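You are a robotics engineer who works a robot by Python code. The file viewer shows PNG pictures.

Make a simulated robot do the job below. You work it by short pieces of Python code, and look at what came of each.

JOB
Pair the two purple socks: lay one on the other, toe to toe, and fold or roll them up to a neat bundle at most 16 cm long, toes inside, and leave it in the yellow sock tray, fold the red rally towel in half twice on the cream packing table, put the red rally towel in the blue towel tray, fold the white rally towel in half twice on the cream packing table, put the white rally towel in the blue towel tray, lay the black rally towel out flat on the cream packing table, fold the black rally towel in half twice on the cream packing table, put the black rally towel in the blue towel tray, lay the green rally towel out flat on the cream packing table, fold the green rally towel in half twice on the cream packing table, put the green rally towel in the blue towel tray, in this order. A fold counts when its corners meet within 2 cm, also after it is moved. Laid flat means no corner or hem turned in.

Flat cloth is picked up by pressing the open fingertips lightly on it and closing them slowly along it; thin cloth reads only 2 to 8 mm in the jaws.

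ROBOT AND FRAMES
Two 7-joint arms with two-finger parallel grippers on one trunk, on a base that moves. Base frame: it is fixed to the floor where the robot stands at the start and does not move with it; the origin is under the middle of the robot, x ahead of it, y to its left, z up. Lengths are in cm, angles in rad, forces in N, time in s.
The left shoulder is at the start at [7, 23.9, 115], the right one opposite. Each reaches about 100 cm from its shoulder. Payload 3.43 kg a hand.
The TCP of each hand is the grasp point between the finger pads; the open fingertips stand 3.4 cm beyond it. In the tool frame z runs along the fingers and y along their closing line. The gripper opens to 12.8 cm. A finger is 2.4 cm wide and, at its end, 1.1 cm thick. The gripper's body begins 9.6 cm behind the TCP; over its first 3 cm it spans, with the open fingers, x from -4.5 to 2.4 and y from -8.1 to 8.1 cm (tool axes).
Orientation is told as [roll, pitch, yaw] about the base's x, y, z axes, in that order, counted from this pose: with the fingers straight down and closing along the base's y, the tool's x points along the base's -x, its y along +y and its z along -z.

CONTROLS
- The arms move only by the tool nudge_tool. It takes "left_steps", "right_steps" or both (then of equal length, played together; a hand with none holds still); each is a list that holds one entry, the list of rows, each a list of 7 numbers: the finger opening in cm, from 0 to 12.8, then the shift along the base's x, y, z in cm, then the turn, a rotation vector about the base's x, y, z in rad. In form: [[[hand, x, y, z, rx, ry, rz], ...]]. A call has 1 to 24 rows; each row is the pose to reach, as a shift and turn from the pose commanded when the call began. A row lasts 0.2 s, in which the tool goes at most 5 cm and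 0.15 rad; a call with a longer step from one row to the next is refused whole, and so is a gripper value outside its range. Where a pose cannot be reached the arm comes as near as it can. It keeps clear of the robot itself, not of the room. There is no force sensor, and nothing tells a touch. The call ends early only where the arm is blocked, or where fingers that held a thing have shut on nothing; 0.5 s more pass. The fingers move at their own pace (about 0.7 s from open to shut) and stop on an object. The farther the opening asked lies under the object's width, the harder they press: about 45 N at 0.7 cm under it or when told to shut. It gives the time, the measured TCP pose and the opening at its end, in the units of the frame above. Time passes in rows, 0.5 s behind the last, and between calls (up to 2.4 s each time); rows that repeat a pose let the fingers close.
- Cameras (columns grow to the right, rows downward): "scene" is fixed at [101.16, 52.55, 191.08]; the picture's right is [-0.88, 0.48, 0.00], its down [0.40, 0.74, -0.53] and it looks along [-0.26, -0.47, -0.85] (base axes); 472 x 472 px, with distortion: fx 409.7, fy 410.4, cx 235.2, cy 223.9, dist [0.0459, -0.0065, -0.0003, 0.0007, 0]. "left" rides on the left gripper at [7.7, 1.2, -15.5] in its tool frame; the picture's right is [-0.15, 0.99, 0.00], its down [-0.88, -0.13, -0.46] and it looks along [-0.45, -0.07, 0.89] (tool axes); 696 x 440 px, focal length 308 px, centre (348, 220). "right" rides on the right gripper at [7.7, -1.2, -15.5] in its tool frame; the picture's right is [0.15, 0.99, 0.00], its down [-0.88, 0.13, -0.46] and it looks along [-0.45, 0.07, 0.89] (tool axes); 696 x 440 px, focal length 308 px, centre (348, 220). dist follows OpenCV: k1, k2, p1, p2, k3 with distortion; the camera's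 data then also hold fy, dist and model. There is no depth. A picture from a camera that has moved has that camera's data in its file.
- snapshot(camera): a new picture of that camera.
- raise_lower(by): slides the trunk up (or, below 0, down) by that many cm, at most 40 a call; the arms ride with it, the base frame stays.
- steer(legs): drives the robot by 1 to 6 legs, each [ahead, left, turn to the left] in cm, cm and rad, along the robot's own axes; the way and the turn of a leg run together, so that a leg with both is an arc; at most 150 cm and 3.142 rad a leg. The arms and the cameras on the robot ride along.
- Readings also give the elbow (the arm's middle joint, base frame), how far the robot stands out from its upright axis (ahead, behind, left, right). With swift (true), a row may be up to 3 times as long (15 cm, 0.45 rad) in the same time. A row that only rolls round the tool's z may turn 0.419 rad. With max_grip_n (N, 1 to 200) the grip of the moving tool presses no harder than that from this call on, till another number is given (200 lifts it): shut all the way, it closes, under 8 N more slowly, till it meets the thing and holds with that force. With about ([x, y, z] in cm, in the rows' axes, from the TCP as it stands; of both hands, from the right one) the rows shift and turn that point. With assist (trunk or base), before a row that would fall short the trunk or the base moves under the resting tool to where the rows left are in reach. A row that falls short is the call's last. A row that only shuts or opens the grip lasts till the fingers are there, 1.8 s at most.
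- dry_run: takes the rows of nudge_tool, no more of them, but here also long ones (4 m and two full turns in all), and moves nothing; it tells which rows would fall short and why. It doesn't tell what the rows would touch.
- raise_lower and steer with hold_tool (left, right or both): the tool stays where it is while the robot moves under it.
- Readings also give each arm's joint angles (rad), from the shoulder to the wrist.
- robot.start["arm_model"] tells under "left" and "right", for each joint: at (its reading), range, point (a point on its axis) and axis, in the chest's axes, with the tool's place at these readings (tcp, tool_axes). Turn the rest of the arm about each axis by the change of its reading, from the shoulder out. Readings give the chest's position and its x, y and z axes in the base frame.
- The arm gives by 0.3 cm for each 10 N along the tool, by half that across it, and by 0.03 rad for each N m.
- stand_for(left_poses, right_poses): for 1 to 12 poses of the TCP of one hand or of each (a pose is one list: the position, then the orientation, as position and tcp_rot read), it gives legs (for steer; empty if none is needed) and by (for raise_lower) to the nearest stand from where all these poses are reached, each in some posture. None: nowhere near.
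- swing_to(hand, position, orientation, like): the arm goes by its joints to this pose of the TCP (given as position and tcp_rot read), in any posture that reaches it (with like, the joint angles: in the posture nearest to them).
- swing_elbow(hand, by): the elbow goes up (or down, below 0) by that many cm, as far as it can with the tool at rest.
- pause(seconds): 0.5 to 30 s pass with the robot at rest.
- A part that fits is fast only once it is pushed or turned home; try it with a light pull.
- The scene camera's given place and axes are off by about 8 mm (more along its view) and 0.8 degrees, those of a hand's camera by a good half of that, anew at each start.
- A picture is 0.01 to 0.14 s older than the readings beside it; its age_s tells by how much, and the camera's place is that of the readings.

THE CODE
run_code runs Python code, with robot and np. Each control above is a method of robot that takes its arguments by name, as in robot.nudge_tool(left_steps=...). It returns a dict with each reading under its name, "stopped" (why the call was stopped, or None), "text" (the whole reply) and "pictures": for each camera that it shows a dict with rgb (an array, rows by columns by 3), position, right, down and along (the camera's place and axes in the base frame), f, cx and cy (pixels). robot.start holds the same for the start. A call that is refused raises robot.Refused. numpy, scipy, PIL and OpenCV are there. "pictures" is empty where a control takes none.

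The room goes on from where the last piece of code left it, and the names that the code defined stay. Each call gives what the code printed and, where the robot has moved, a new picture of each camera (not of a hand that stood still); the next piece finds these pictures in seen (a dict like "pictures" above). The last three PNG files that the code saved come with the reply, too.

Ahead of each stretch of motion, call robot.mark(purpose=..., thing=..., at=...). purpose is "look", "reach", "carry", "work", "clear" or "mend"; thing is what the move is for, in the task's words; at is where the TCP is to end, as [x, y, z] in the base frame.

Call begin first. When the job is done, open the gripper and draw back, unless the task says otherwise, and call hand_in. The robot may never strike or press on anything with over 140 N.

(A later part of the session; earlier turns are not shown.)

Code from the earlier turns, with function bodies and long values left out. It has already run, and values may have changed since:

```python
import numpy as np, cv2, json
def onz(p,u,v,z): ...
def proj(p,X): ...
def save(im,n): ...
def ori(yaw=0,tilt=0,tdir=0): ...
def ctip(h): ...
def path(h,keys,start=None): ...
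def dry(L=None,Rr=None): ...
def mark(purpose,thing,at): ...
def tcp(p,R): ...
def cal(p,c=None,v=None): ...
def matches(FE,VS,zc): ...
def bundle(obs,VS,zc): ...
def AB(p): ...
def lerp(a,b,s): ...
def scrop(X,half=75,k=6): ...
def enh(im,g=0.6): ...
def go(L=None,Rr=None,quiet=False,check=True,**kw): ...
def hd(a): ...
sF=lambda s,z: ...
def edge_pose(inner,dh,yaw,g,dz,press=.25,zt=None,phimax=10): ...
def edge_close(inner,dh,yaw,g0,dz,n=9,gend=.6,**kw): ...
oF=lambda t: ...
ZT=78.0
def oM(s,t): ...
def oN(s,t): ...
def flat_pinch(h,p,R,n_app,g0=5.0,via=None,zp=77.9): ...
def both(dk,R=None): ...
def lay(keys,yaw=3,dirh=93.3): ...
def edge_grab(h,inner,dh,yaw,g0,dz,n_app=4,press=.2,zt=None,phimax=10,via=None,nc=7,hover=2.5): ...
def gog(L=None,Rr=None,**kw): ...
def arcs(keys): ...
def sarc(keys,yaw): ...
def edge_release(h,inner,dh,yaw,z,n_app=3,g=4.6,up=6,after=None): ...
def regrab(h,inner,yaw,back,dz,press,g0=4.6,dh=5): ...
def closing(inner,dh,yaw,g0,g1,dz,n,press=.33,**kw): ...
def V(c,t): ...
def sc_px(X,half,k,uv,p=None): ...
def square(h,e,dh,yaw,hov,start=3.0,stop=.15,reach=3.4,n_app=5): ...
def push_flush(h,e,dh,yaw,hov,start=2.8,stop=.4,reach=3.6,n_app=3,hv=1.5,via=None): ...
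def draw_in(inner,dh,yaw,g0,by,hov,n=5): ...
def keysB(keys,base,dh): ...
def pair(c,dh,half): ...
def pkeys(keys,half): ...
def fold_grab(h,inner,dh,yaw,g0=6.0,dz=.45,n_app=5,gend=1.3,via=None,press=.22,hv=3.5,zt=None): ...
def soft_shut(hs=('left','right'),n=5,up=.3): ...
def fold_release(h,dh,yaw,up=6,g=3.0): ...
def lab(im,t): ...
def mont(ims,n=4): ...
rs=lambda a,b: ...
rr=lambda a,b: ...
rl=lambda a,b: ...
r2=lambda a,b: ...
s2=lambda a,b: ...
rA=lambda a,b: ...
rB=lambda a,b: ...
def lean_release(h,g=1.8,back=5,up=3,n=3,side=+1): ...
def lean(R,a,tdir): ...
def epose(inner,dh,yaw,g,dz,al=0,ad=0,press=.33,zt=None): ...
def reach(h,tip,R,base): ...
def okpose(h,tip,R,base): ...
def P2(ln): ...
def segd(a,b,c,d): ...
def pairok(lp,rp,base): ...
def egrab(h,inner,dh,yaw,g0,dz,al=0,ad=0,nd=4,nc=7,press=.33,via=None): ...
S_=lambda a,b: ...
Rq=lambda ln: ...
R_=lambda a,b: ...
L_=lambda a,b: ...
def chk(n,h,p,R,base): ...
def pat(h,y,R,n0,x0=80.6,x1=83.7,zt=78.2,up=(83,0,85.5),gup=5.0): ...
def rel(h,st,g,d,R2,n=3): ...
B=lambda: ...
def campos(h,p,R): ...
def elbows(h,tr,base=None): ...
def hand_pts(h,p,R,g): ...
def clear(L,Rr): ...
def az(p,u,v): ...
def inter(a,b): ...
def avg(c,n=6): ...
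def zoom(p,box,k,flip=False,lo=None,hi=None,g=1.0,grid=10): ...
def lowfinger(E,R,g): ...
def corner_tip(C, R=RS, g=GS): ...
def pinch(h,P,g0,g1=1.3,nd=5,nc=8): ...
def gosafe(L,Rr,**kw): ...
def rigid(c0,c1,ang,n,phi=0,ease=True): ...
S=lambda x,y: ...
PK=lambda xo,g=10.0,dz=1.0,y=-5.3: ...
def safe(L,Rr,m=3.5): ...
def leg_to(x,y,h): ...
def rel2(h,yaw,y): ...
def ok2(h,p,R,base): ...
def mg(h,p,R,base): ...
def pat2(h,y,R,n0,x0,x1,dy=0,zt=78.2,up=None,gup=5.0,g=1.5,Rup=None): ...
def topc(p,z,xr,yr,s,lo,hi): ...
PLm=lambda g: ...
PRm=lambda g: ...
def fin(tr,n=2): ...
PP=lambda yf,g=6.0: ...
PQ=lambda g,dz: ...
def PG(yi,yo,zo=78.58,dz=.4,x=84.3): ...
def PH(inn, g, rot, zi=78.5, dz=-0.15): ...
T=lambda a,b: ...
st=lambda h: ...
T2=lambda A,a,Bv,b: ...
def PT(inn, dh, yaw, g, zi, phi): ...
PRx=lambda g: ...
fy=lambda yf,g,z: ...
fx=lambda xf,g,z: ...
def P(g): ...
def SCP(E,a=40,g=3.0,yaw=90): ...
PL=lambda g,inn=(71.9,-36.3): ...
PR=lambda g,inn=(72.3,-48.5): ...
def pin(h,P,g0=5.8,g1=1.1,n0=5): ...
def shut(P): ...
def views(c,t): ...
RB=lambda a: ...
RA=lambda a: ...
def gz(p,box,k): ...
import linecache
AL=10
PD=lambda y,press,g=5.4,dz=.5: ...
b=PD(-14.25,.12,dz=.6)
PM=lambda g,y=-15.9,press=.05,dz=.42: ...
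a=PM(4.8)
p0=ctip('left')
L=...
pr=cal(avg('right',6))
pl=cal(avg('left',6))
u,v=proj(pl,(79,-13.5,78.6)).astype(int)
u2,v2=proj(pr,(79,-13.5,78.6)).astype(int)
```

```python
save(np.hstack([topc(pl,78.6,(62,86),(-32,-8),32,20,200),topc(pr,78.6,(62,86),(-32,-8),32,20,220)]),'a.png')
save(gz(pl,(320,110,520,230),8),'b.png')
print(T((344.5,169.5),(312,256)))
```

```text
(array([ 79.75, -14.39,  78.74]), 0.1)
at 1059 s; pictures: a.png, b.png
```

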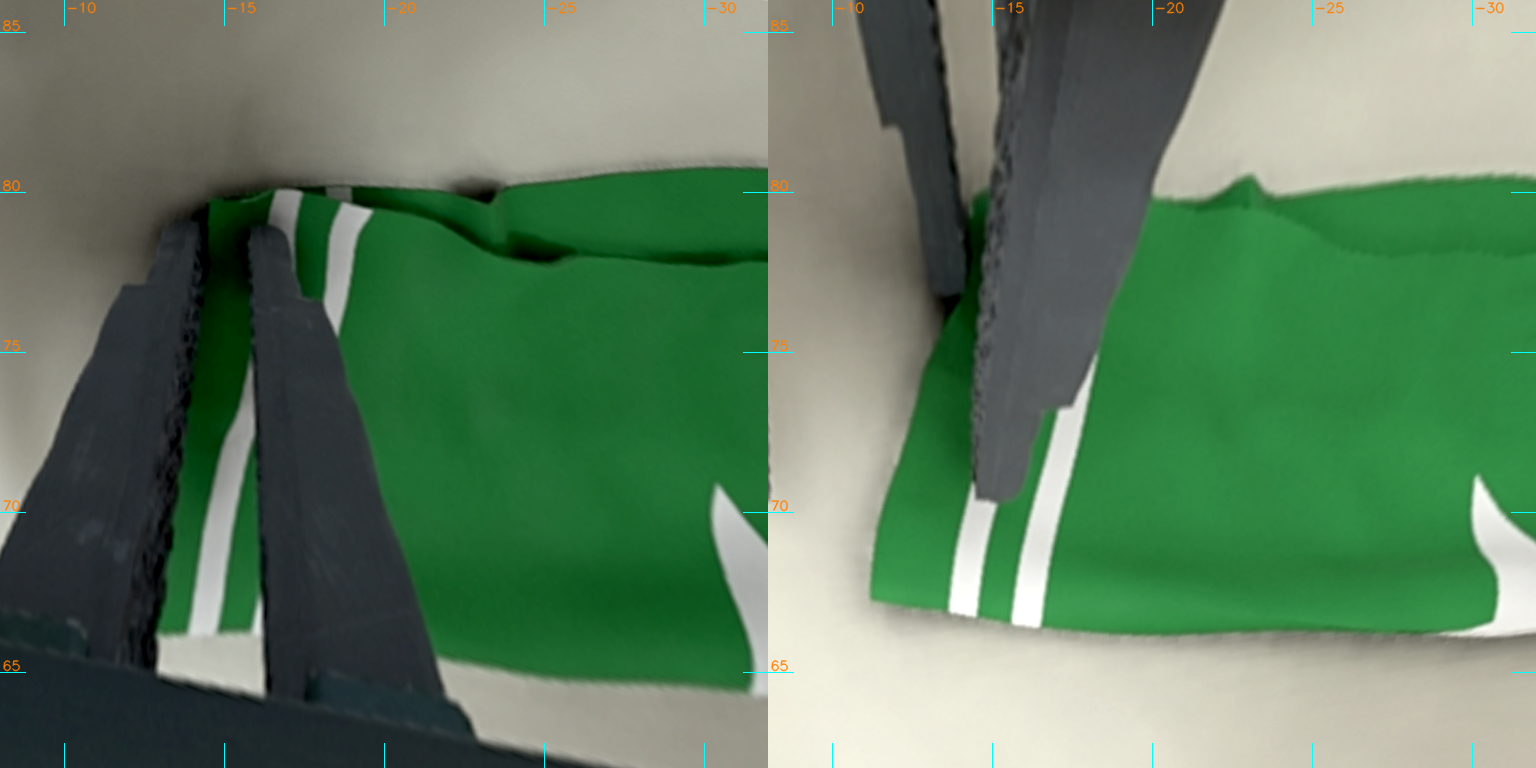

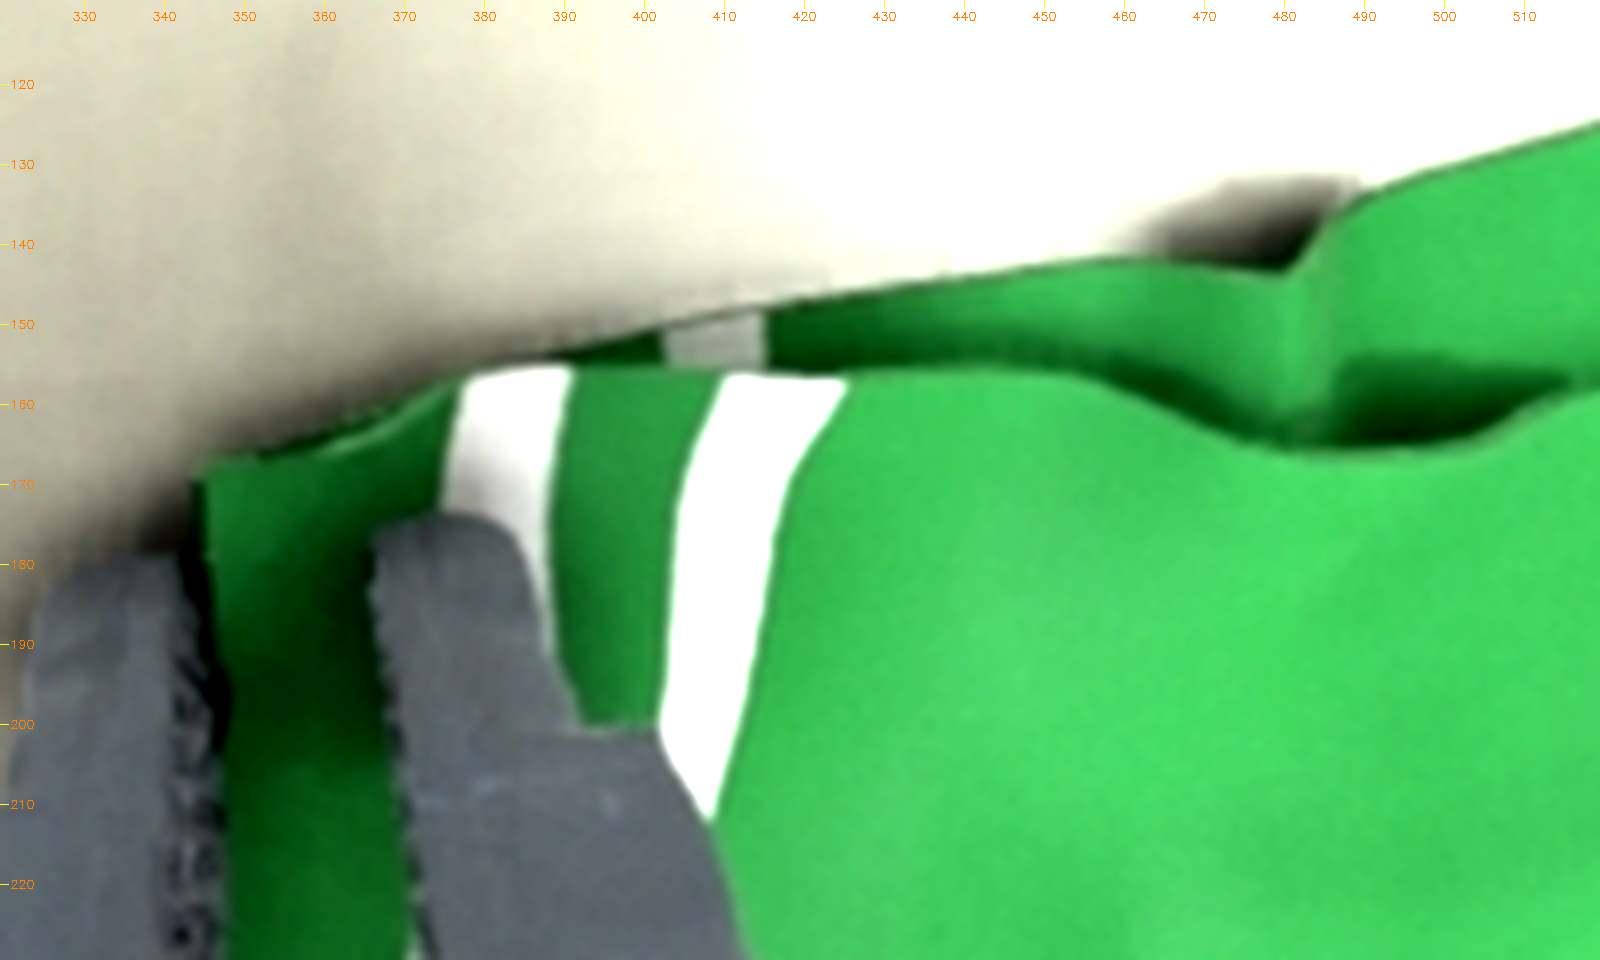

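```python
IL,IR=(77.7,-17.8),(68.8,-14.4)
mark('reach','green rally towel',(78.3,-17.5,81.3))
a=epose(IL,-90,-180,4.6,.19,AL,180);b=epose(IR,-90,0,4.4,.19,AL,0)
p0=ctip('left')
L=egrab('left',IL,-90,-180,4.6,.19,AL,180,nd=2,via=[(2,p0+[0,0,.6],None,2.0),(3,a[0]+[0,0,1.0],a[1],4.6)])
Rr=egrab('right',IR,-90,0,4.4,.19,AL,0,nd=4,via=[(3,b[0]+[0,0,3.2],b[1],4.4)])
safe(L,Rr,2.5);print(gosafe(L,Rr,max_grip_n=20))
pr=cal(avg('right',4));pl=cal(avg('left',4))
save(np.hstack([gz(pl,(290,120,450,280),5),gz(pr,(280,110,440,270),5)]),'a.png')
```

```text
clear 4.4 [(np.float64(0.66), 0.044), (np.float64(1.03), 0.027)]
t 1063.3 stopped None base [23.44, -36.36, -0.003] chest z 114.98
  left tip [ 77.65 -17.41  78.41] err [-0.05  0.08  0.15] [0.001 0.001 0.   ] grip 0.36 q [ 1.49  0.73 -1.73  1.82  1.67 -1.36 -2.06] elb [64.5, 13.5, 111.8]
  right tip [ 68.86 -14.13  78.38] err [ 0.05 -0.02  0.11] [-0.004 -0.005 -0.003] grip 0.3 q [ 1.66 -0.36 -1.93  1.52  1.53 -1.35  1.91] elb [69.2, -42.3, 117.2]
None
at 1063 s; pictures: scene, right, left, a.png
```

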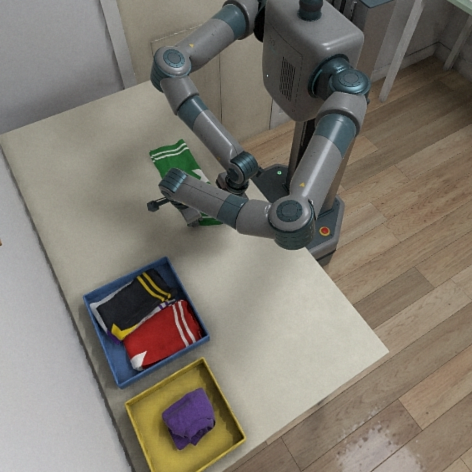

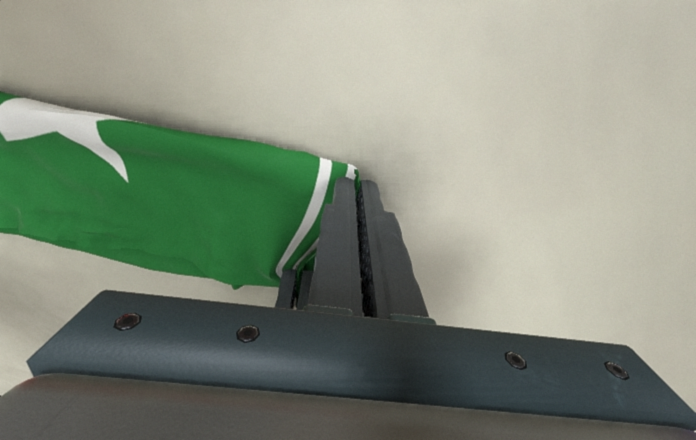

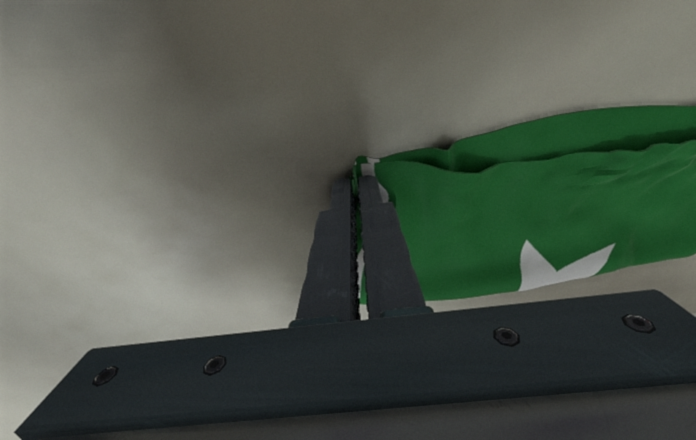

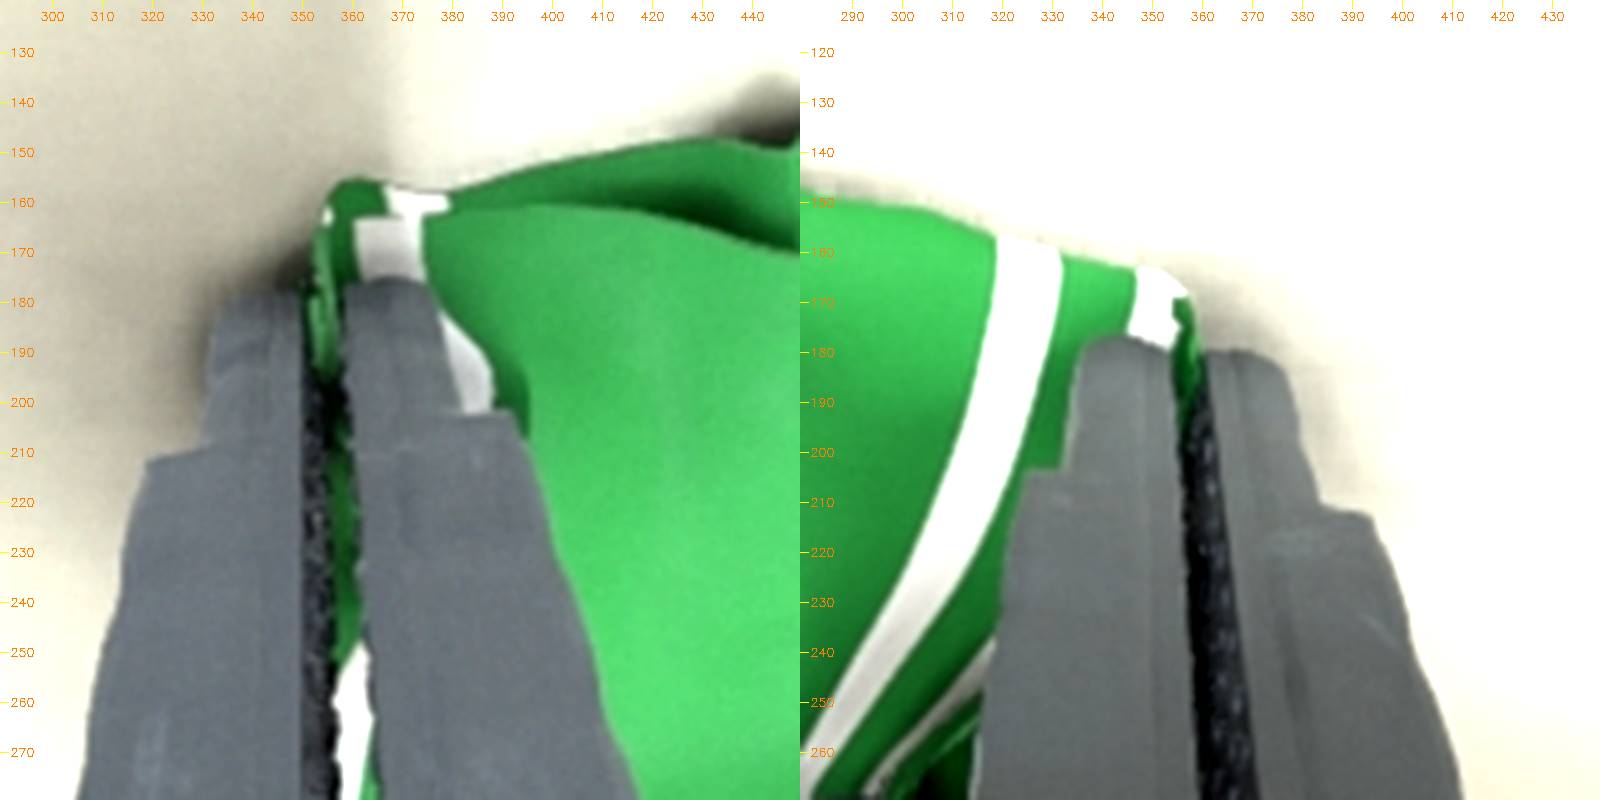

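```python
mark('work','green rally towel',(77.6,-47,85.4))
L=path('left',[(4,(77.6,-19.6,83.8),lean(ori(-180,0,90),11,180),None),(4,(77.5,-23.6,88.8),lean(ori(-180,4,90),11,180),None),(5,(77.3,-32.4,90.3),lean(ori(-180,8,90),11,180),None),(5,(77.1,-41.9,86),lean(ori(-180,14,90),11,180),None),(4,(77.0,-45.8,82.3),lean(ori(-180,21,90),11,180),None)])
Rr=path('right',[(4,(68.7,-17.4,84.0),lean(ori(0,0,90),10,0),None),(4,(68.5,-22.2,90.0),lean(ori(0,4,90),10,0),None),(5,(68.3,-32.2,91.8),lean(ori(0,7,90),10,0),None),(5,(68.1,-42.8,87),lean(ori(0,10,90),10,0),None),(4,(68.0,-47.6,83.0),lean(ori(0,14,90),10,0),None)])
print(elbows('right',Rr)[::3]);dry(L,Rr)
safe(L,Rr,2.5);print(gosafe(L,Rr,max_grip_n=20))
pr=cal(avg('right',6));pl=cal(avg('left',6))
save(np.hstack([topc(pl,78.5,(62,84),(-57,-28),28,20,200),topc(pr,78.5,(62,84),(-57,-28),28,20,220)]),'a.png')
save(np.hstack([gz(pl,(270,110,470,260),4),gz(pr,(250,110,450,260),4)]),'b.png')
```

```text
[(-44, 118, 0.0), (-49, 121, 0.0), (-54, 124, 0.0), (-60, 126, 0.0), (-67, 126, 0.0), (-75, 124, 0.0), (-82, 121, 0.0), (-87, 118, 0.0)]
dry 22 {'left': (np.float64(2.39), 0.031), 'right': (np.float64(2.6), 0.028)} every row is in reach
clear 4.3 [(np.float64(2.39), 0.031), (np.float64(2.6), 0.028)]
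t 1069.1 stopped None base [23.43, -36.35, -0.003] chest z 115.13
  left tip [ 77.12 -45.82  82.27] err [ 0.1  -0.02 -0.03] [ 0.    -0.003 -0.004] grip 0.36 q [ 1.59 -0.19 -1.84  1.2   1.79 -1.72 -1.81] elb [71.8, -23.8, 115.1]
  right tip [ 67.97 -47.66  83.03] err [-0.04 -0.05  0.03] [-0.003 -0.003 -0.001] grip 0.27 q [ 1.68  0.73 -1.93  2.43  1.18 -1.12  1.76] elb [64.1, -86.6, 117.8]
None
at 1069 s; pictures: scene, right, left, a.png, b.png
```

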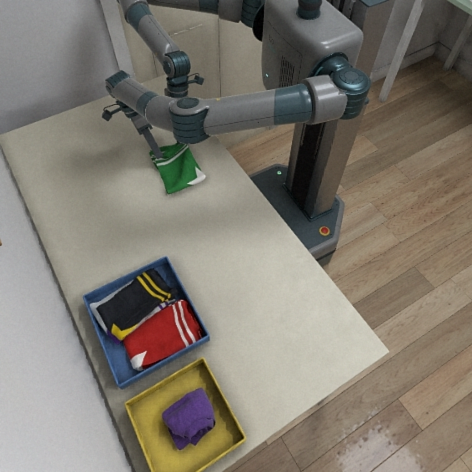

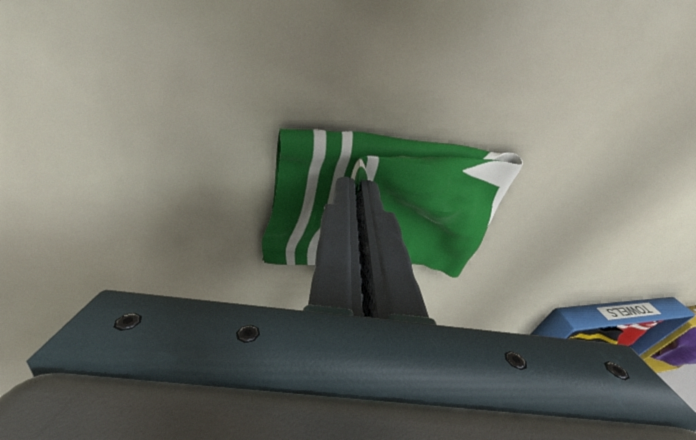

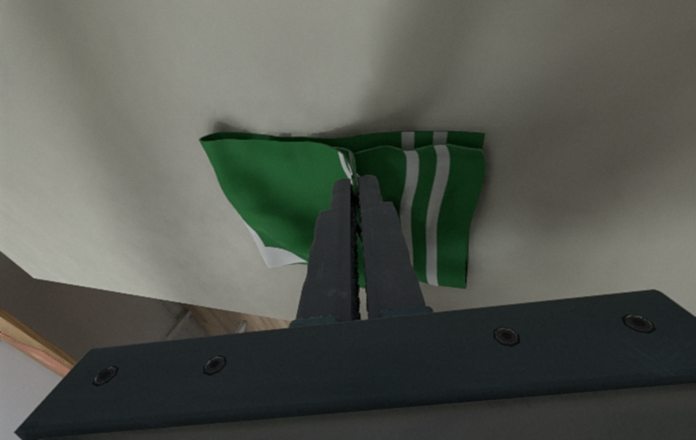

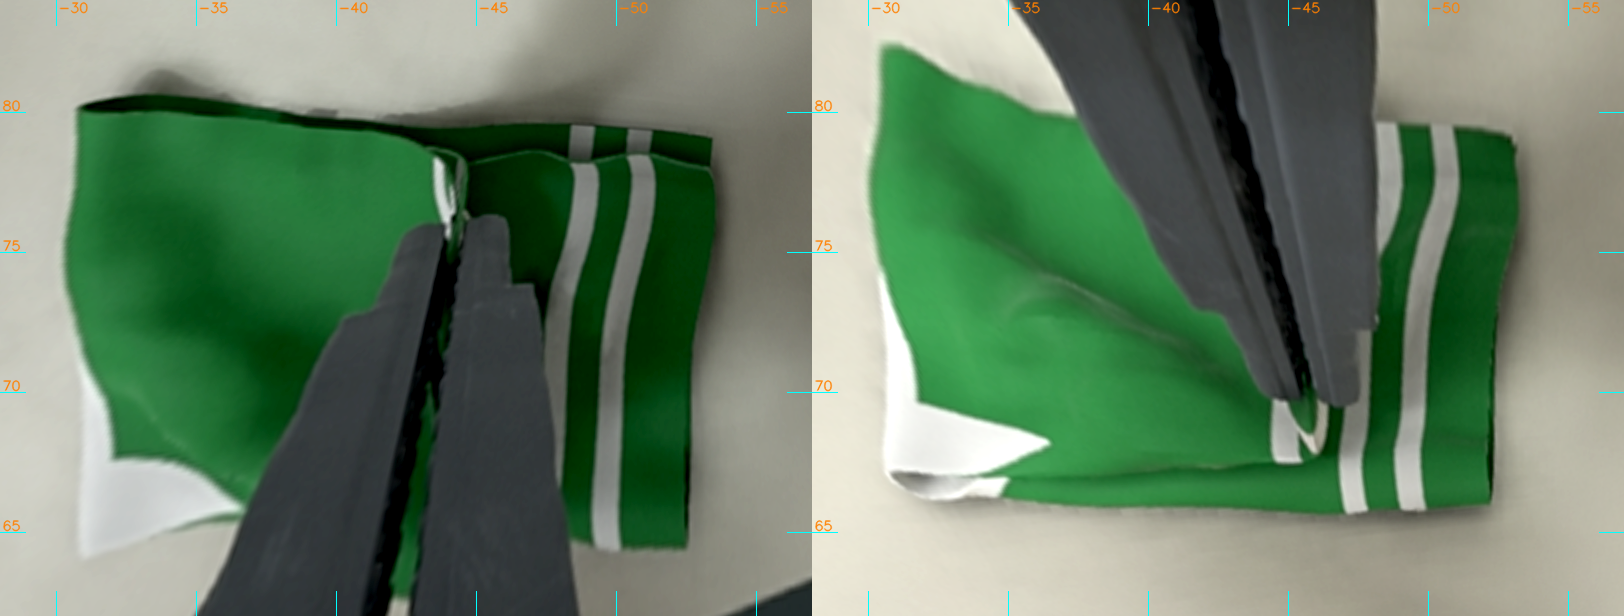

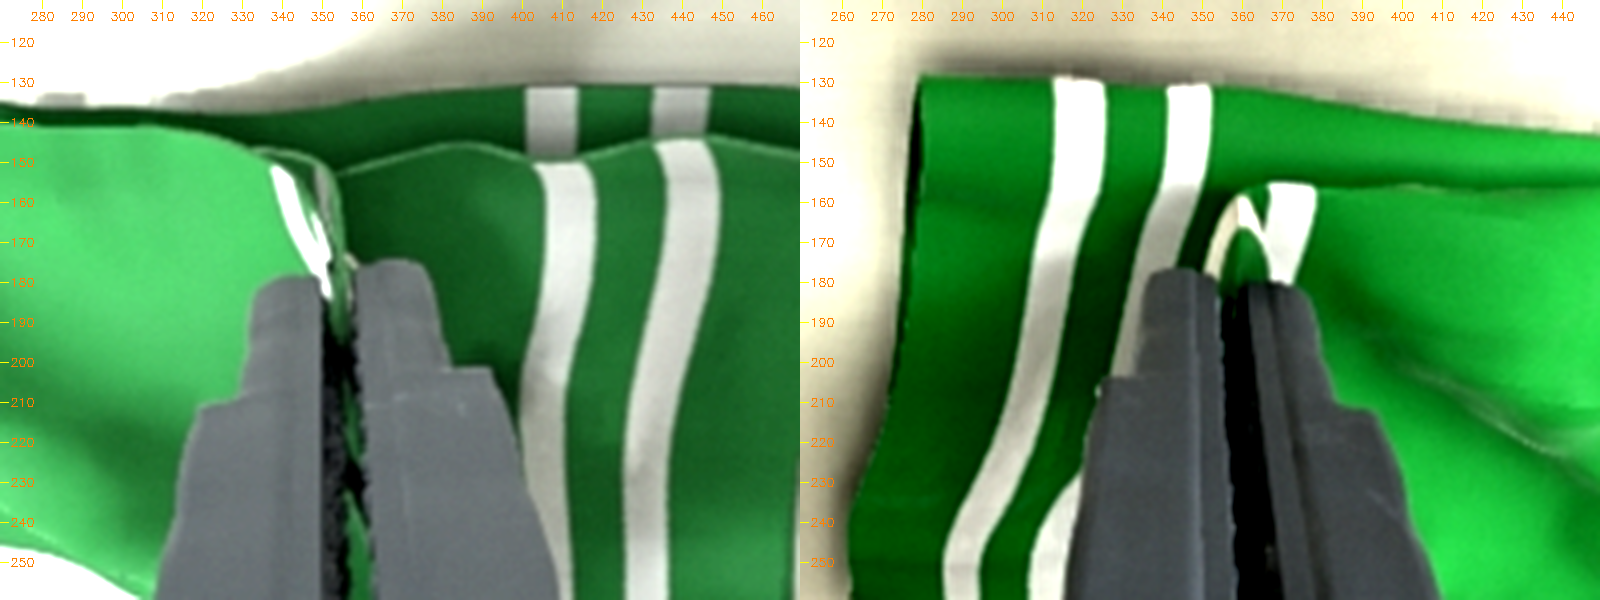

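```python
print(pl['position'].round(1),pr['position'].round(1))
save(np.hstack([gz(pl,(420,110,520,190),8),gz(pr,(240,215,340,295),8)]),'a.png')
for z in (81.3,81.8,82.3): print('held edge',onz(pl,340,147,z).round(2),' near tube',onz(pr,372,155,z+.5).round(2))
print('c1',onz(pl,485,132,78.3).round(2),'c2',T((485,149),(262,262)))
print('lower tube',[onz(pr,346,130,z).round(2) for z in (79,79.5)],'hem',onz(pr,280,129,79.5).round(2))
```

```text
[ 87.7 -53.2  97.7] [ 57.4 -53.5  99.4]
held edge [ 80.02 -45.15  81.3 ]  near tube [ 65.87 -46.39  81.8 ]
held edge [ 80.25 -45.39  81.8 ]  near tube [ 65.63 -46.59  82.3 ]
held edge [ 80.49 -45.64  82.3 ]  near tube [ 65.39 -46.8   82.8 ]
c1 [ 79.04 -53.46  78.3 ] c2 (array([ 78.38, -53.32,  79.23]), 0.17)
lower tube [array([ 65.45, -47.66,  79.  ]), array([ 65.26, -47.8 ,  79.5 ])] hem [ 65.64 -52.24  79.5 ]
at 1069 s; pictures: a.png
```

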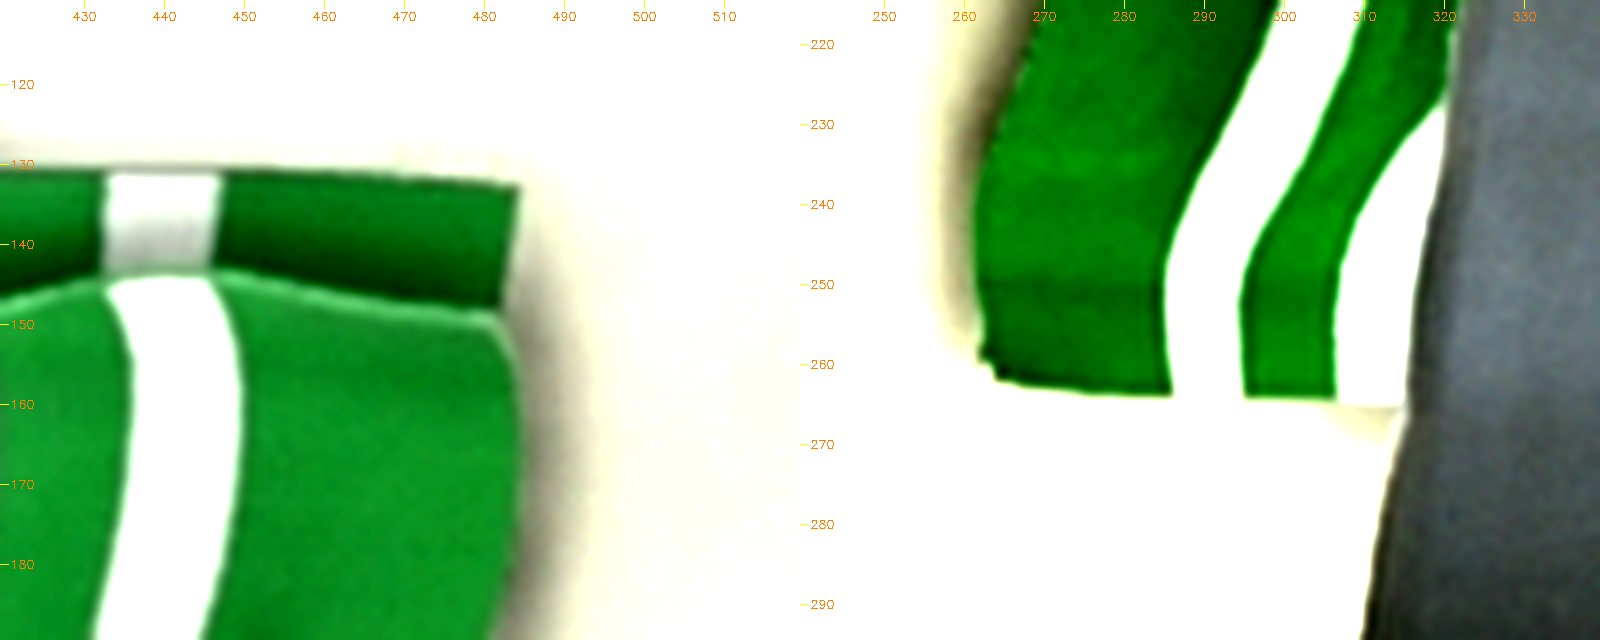

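```python
mark('work','green rally towel',(77.1,-51.1,83.3))
L=path('left',[(3,(76.6,-48.9,80.9),lean(ori(-180,22,90),10,180),None),(2,(76.45,-49.85,80.2),None,None)])
Rr=path('right',[(3,(67.8,-49.4,81.7),lean(ori(0,14,90),10,0),None),(2,(67.7,-50.1,80.9),None,None)])
print(elbows('right',Rr))
safe(L,Rr,2.5);print(gosafe(L,Rr,max_grip_n=20))
pr=cal(avg('right',6));pl=cal(avg('left',6))
save(np.hstack([topc(pl,79.2,(62,84),(-57,-28),28,20,200),topc(pr,79.2,(62,84),(-57,-28),28,20,220)]),'a.png')
save(np.hstack([gz(pl,(290,120,450,240),5),gz(pr,(280,120,440,240),5)]),'b.png')
```

```text
[(-87, 117, 0.0), (-88, 117, 0.0), (-88, 117, 0.0), (-89, 117, 0.0), (-89, 116, 0.0)]
clear 4.2 [(np.float64(1.4), 0.008), (np.float64(0.84), 0.0)]
t 1070.5 stopped None base [23.43, -36.35, -0.003] chest z 115.13
  left tip [ 76.57 -49.89  80.16] err [ 0.12 -0.04 -0.03] [-0.002  0.     0.002] grip 0.36 q [ 1.54 -0.31 -1.85  1.04  1.75 -1.73 -1.83] elb [70.1, -28.5, 112.99]
  right tip [ 67.69 -50.14  80.9 ] err [-0.02 -0.04  0.  ] [-0.001 -0.003  0.002] grip 0.27 q [ 1.64  0.8  -1.96  2.44  1.12 -1.1   1.71] elb [62.2, -88.9, 116.2]
None
at 1070 s; pictures: scene, right, left, a.png, b.png
```

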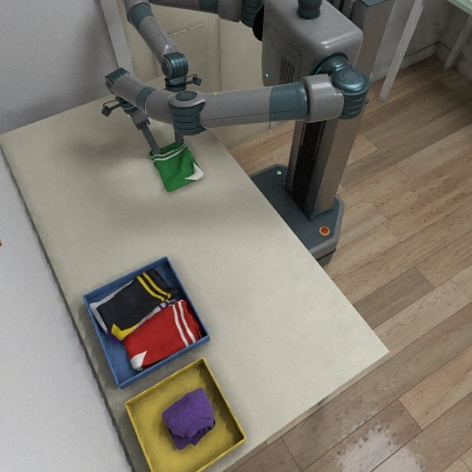

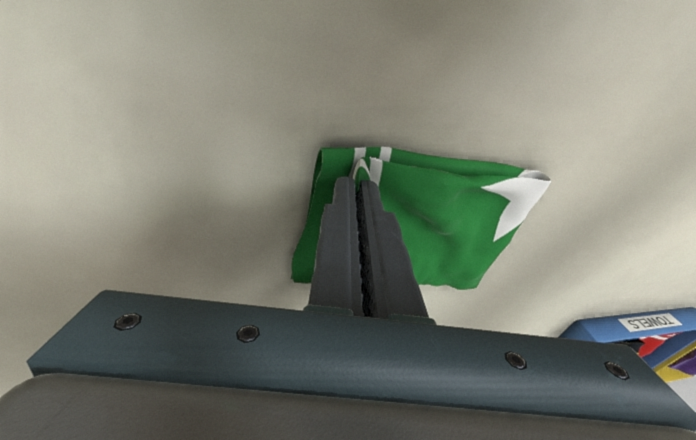

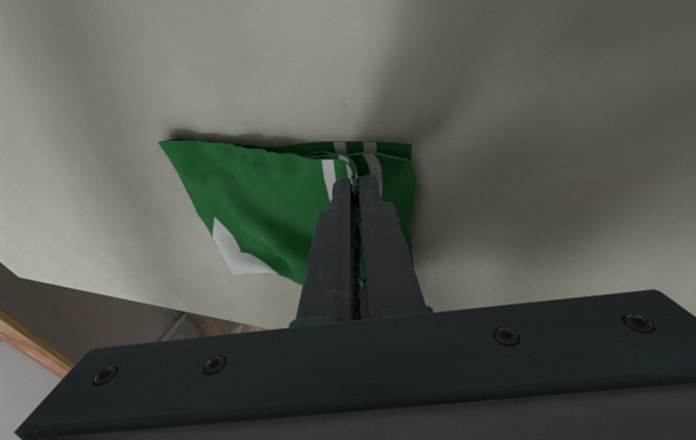

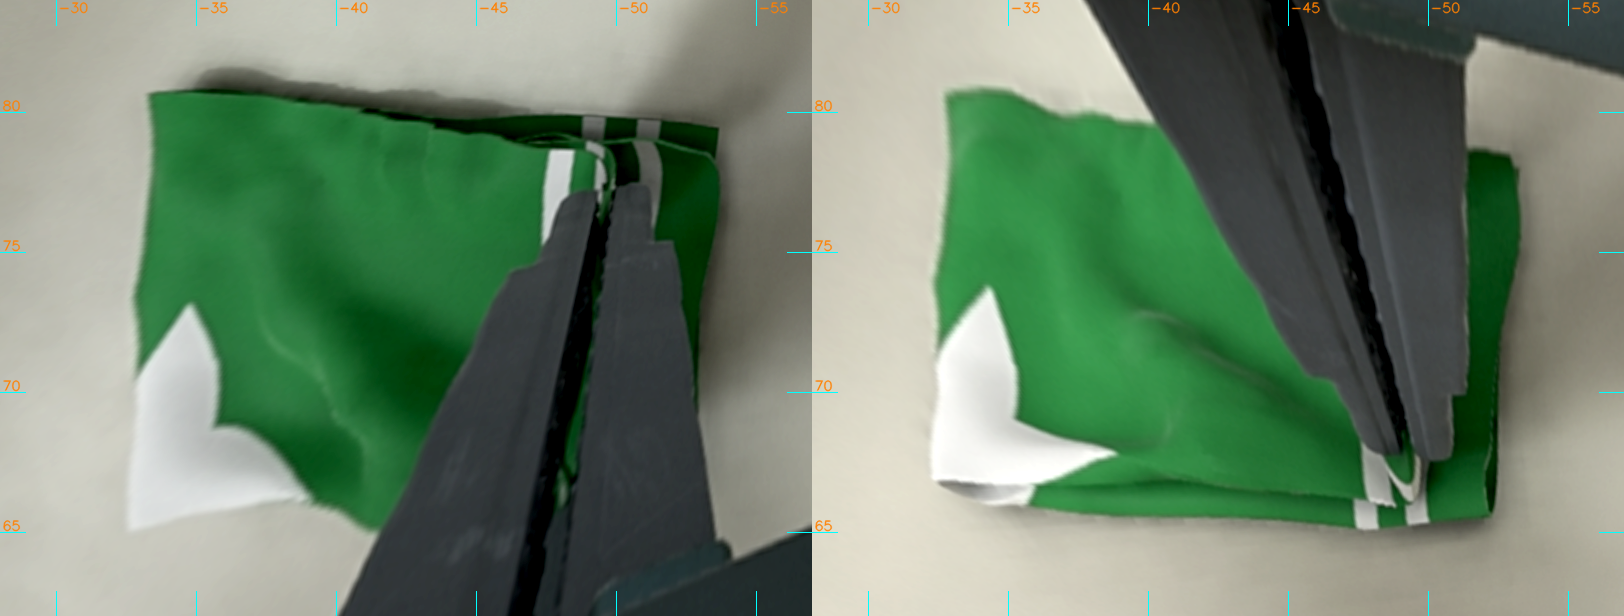

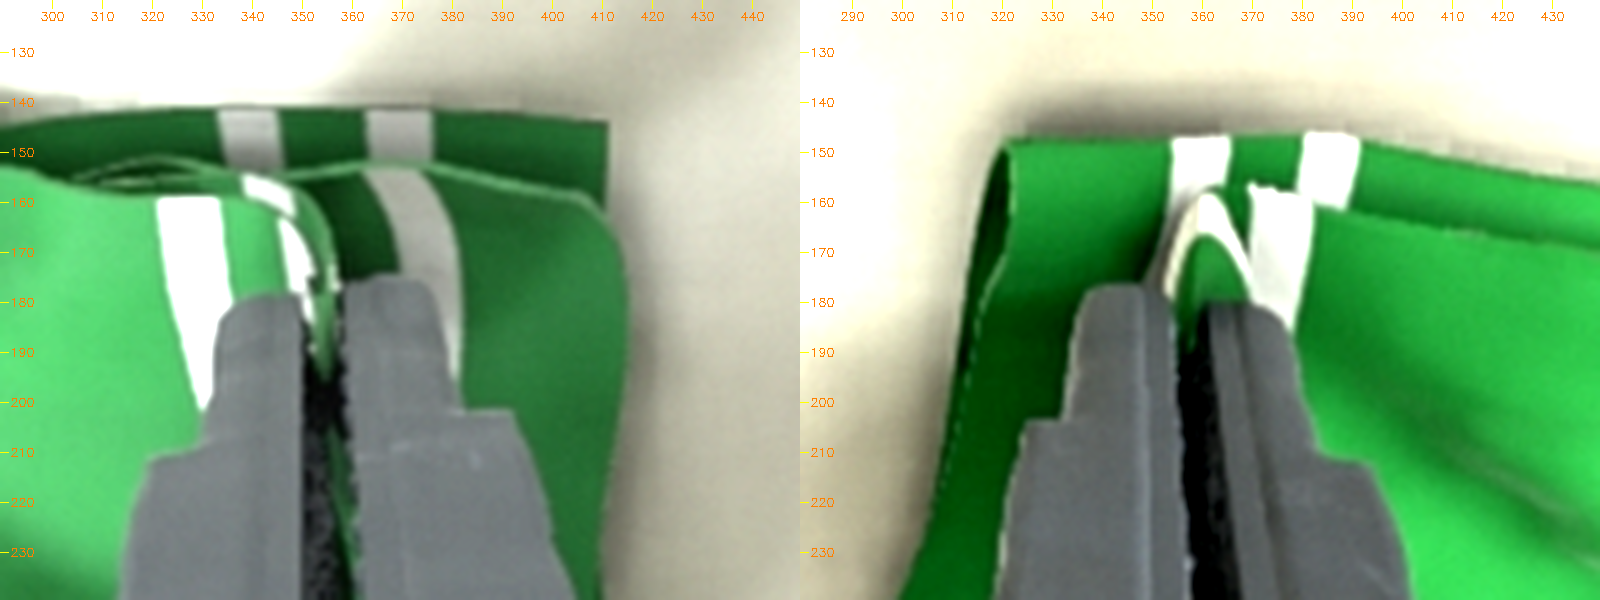

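```python
mark('work','green rally towel',(77.1,-51.7,83.3))
L=path('left',[(2,(76.35,-50.4,80.15),None,None)])
Rr=path('right',[(2,(67.6,-50.1,80.8),None,None)])
safe(L,Rr,2.5);print(gosafe(L,Rr,max_grip_n=20,quiet=True))
mark('clear','green rally towel',(77.6,-49.5,90.3))
L=rel('left',st('left'),2.8,np.array([.7,-1.4,5.0]),lean(ori(-180,15,90),11,180))
Rr=rel('right',st('right'),2.6,np.array([-.6,-0.8,4.5]),lean(ori(0,10,90),10,0))
L+=path('left',[(3,(77.2,-50.5,87),lean(ori(-180,6,90),11,180),4.5)],start=L[-1])
Rr+=path('right',[(3,(67.0,-49.5,87.5),lean(ori(0,4,90),10,0),4.5)],start=Rr[-1])
print(elbows('right',Rr))
safe(L,Rr,2);print(gosafe(L,Rr,max_grip_n=20))
pr=cal(avg('right',6));pl=cal(avg('left',6))
save(np.hstack([topc(pl,79.2,(62,84),(-57,-28),28,20,200),topc(pr,79.2,(62,84),(-57,-28),28,20,220)]),'a.png')
u,v=proj(pl,(78,-52,79)).astype(int);u2,v2=proj(pr,(72,-52,79)).astype(int)
save(np.hstack([gz(pl,(u-70,v-40,u+50,v+90),6),gz(pr,(u2-50,v2-65,u2+70,v2+65),6)]),'b.png')
```

```text
clear 4.2 [(np.float64(0.28), 0.0), (np.float64(0.07), 0)]
None
[(-89, 116, 0.0), (-88, 116, 0.0), (-88, 116, 0.0), (-88, 117, 0.0), (-87, 118, 0.0), (-87, 119, 0.0), (-87, 120, 0.0), (-86, 121, 0.0), (-85, 122, 0.0), (-84, 123, 0.0)]
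clear 4.3 [(np.float64(1.91), 0.052), (np.float64(1.7), 0.035)]
t 1073.8 stopped None base [23.43, -36.35, -0.003] chest z 114.95
  left tip [ 77.29 -50.58  87.02] err [ 0.08 -0.08  0.02] [ 0.002 -0.002 -0.001] grip 4.47 q [ 1.63 -0.12 -1.7   1.26  1.83 -1.6  -1.78] elb [72.4, -21.0, 117.2]
  right tip [ 67.01 -49.59  87.5 ] err [-0.   -0.09 -0.  ] [ 0.    -0.003  0.   ] grip 4.56 q [ 1.82  0.65 -1.9   2.46  1.37 -1.28  1.83] elb [65.3, -83.8, 123.0]
None
at 1074 s; pictures: scene, right, left, a.png, b.png
```

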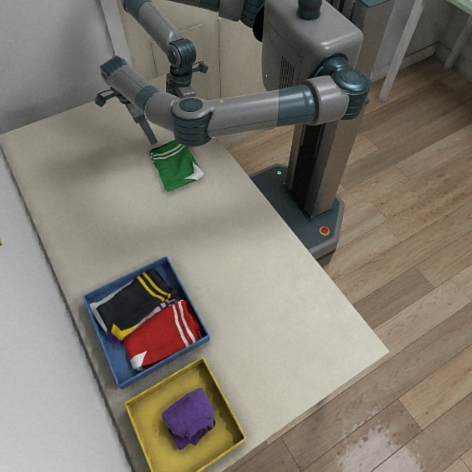

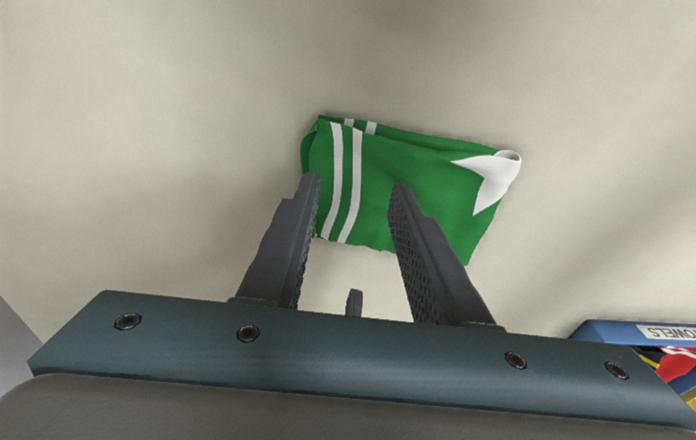

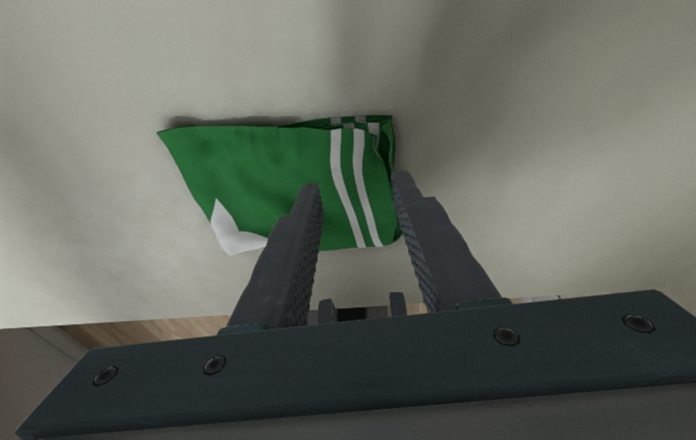

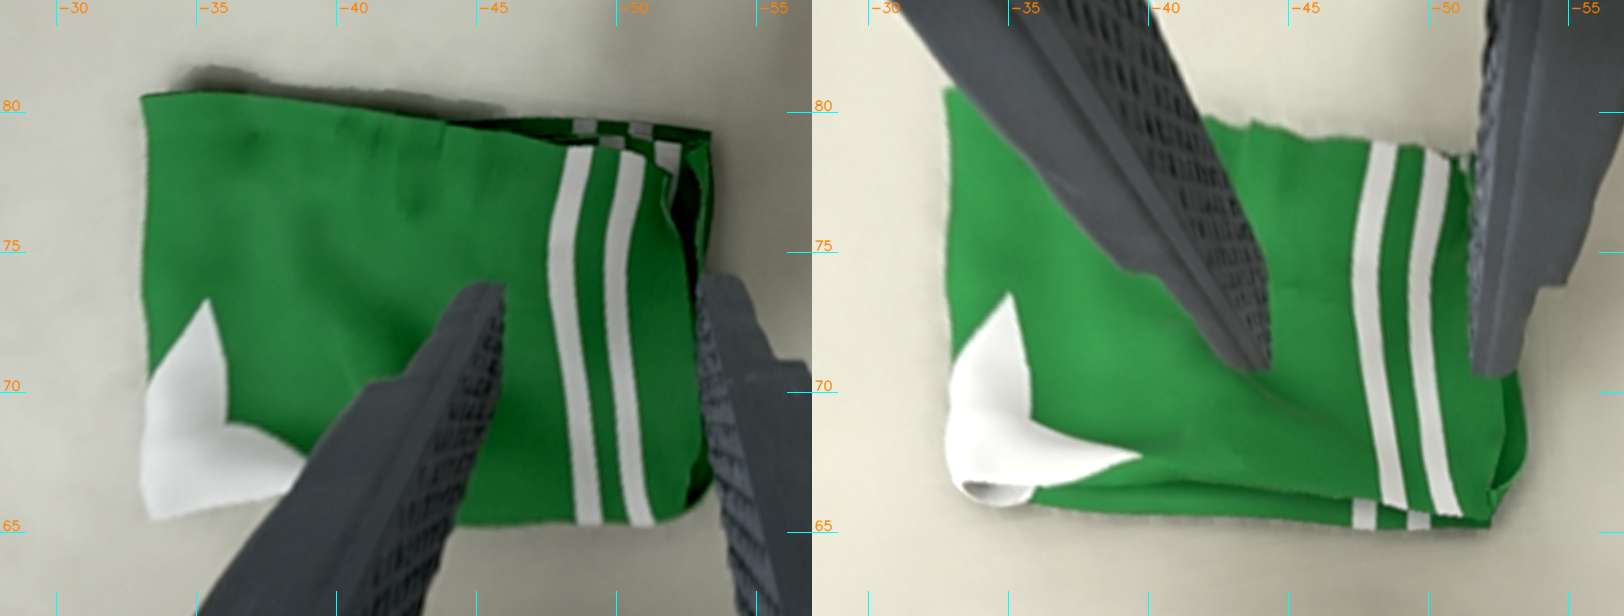

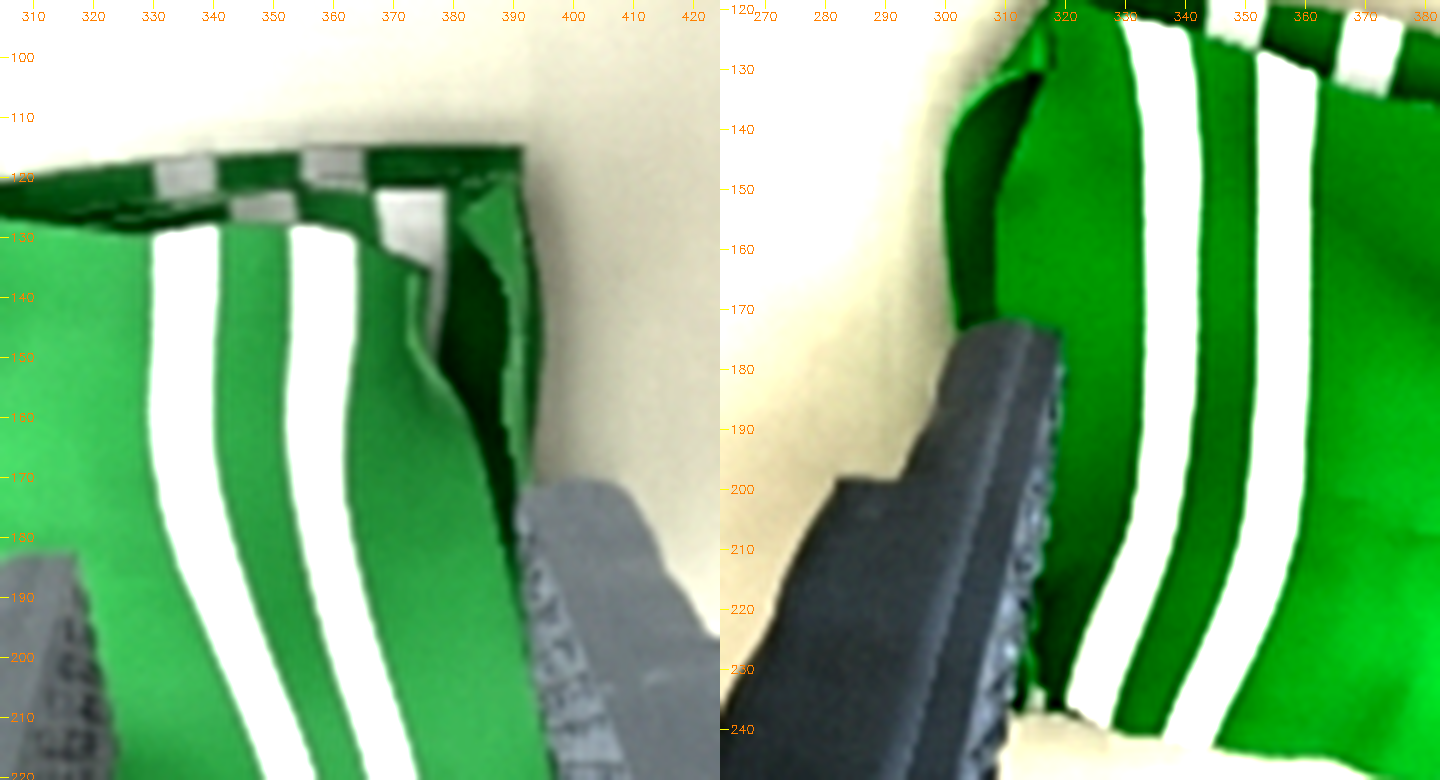

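```python
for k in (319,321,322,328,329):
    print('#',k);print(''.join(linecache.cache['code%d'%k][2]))
F2=(pl,pr)
print(pl['position'].round(1))
for nm,px in (('t4',(373,135)),('t3',(382,125)),('b3',(390,121))): print(nm,[onz(pl,*px,z).round(1) for z in (80,81,82)])
```

```text
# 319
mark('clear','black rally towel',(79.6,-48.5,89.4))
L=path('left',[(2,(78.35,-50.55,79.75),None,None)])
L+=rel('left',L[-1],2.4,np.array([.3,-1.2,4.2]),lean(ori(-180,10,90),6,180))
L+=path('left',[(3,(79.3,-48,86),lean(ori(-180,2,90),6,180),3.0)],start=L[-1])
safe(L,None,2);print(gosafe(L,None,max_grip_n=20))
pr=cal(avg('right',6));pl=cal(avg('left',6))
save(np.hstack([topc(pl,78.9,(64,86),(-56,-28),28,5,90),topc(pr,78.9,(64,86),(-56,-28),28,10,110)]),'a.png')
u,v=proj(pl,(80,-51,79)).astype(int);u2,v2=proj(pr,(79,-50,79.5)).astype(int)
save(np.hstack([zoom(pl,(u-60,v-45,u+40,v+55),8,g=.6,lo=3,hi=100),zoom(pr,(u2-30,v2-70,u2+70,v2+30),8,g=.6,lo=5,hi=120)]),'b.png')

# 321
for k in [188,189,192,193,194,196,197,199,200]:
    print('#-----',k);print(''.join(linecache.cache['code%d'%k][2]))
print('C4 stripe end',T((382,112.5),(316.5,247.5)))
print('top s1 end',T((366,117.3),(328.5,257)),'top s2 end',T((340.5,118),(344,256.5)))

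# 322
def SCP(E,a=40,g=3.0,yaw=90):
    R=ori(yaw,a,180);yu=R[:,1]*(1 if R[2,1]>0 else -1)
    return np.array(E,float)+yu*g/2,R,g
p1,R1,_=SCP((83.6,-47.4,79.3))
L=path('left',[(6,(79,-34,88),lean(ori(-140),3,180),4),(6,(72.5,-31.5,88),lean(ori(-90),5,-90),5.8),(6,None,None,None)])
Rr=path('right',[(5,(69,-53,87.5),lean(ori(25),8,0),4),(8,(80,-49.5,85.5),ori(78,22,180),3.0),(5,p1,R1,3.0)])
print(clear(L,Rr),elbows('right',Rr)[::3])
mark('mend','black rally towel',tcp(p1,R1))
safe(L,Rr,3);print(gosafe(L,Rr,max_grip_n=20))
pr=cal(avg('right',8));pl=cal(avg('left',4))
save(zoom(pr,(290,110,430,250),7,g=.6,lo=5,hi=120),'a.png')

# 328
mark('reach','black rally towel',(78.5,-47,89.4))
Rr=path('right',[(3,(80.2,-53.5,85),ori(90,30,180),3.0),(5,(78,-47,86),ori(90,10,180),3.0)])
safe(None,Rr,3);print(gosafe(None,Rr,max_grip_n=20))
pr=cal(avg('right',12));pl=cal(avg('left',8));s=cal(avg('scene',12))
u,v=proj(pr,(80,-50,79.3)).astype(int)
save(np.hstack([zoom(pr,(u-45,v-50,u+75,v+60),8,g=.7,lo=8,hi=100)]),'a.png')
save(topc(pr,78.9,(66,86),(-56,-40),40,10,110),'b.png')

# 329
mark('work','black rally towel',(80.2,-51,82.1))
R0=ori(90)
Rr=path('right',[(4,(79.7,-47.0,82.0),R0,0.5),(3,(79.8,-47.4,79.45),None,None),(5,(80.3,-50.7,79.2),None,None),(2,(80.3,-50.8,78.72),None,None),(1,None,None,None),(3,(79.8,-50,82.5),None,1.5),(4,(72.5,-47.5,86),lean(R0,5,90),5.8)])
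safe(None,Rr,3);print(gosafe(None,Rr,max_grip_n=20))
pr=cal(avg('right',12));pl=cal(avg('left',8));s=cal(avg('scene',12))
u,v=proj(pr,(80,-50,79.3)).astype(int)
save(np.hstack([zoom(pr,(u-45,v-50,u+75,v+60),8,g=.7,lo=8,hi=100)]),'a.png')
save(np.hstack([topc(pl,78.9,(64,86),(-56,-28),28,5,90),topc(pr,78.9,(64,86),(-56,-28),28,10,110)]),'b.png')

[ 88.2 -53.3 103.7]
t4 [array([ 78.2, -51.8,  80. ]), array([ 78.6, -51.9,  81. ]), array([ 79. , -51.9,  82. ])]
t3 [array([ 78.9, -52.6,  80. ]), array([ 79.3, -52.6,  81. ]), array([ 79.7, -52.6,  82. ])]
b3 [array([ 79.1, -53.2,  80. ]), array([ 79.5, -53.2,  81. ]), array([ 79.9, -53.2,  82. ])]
at 1074 s; pictures: none, as the robot has not moved
```

```python
L=path('left',[(6,(76.5,-39,88),lean(ori(-138),4,180),5),(7,(70.3,-35.5,87),lean(ori(-90),5,-90),5.8),(2,None,None,None)])
Rr=path('right',[(5,(68.3,-51.5,87.5),lean(ori(25),8,0),3.5),(10,(77.3,-49.2,84.8),ori(90),1.2)])
print(clear(L,Rr),elbows('right',Rr)[::3])
mark('reach','green rally towel',(77.3,-49.2,88.2))
safe(L,Rr,2.5);print(gosafe(L,Rr,max_grip_n=20))
pr=cal(avg('right',8));pl=cal(avg('left',6))
u,v=proj(pr,(78.5,-52.5,79.8)).astype(int);u2,v2=proj(pl,(78.5,-52.5,79.8)).astype(int);print(u,v,u2,v2)
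save(gz(pr,(u-50,v-45,u+110,v+55),9),'a.png')
```

```text
[5.7, 5.6, 5.5, 5.5, 5.7, 5.8, 5.9, 5.7, 5.4, 5.3, 5.4, 5.6, 5.7, 6.1, 6.0] [(-84, 123, 0.0), (-84, 124, 0.0), (-84, 124, 0.0), (-84, 124, 0.0), (-82, 123, 0.0)]
clear 5.3 [(np.float64(2.62), 0.126), (np.float64(1.54), 0.114)]
t 1077.6 stopped None base [23.43, -36.35, -0.003] chest z 114.97
  left tip [ 70.37 -35.48  87.02] err [0.07 0.01 0.02] [ 0.003 -0.    -0.   ] grip 5.67 q [ 1.74  0.37 -1.79  2.09  1.61 -1.27  0.14] elb [71.1, -0.1, 121.1]
  right tip [ 77.25 -49.15  84.82] err [-0.05  0.04  0.02] [0.002 0.    0.   ] grip 1.26 q [ 1.8   0.55 -1.96  1.98  1.64 -1.25 -0.18] elb [67.7, -80.0, 122.5]
None
341 123 444 289
at 1078 s; pictures: scene, right, left, a.png
```

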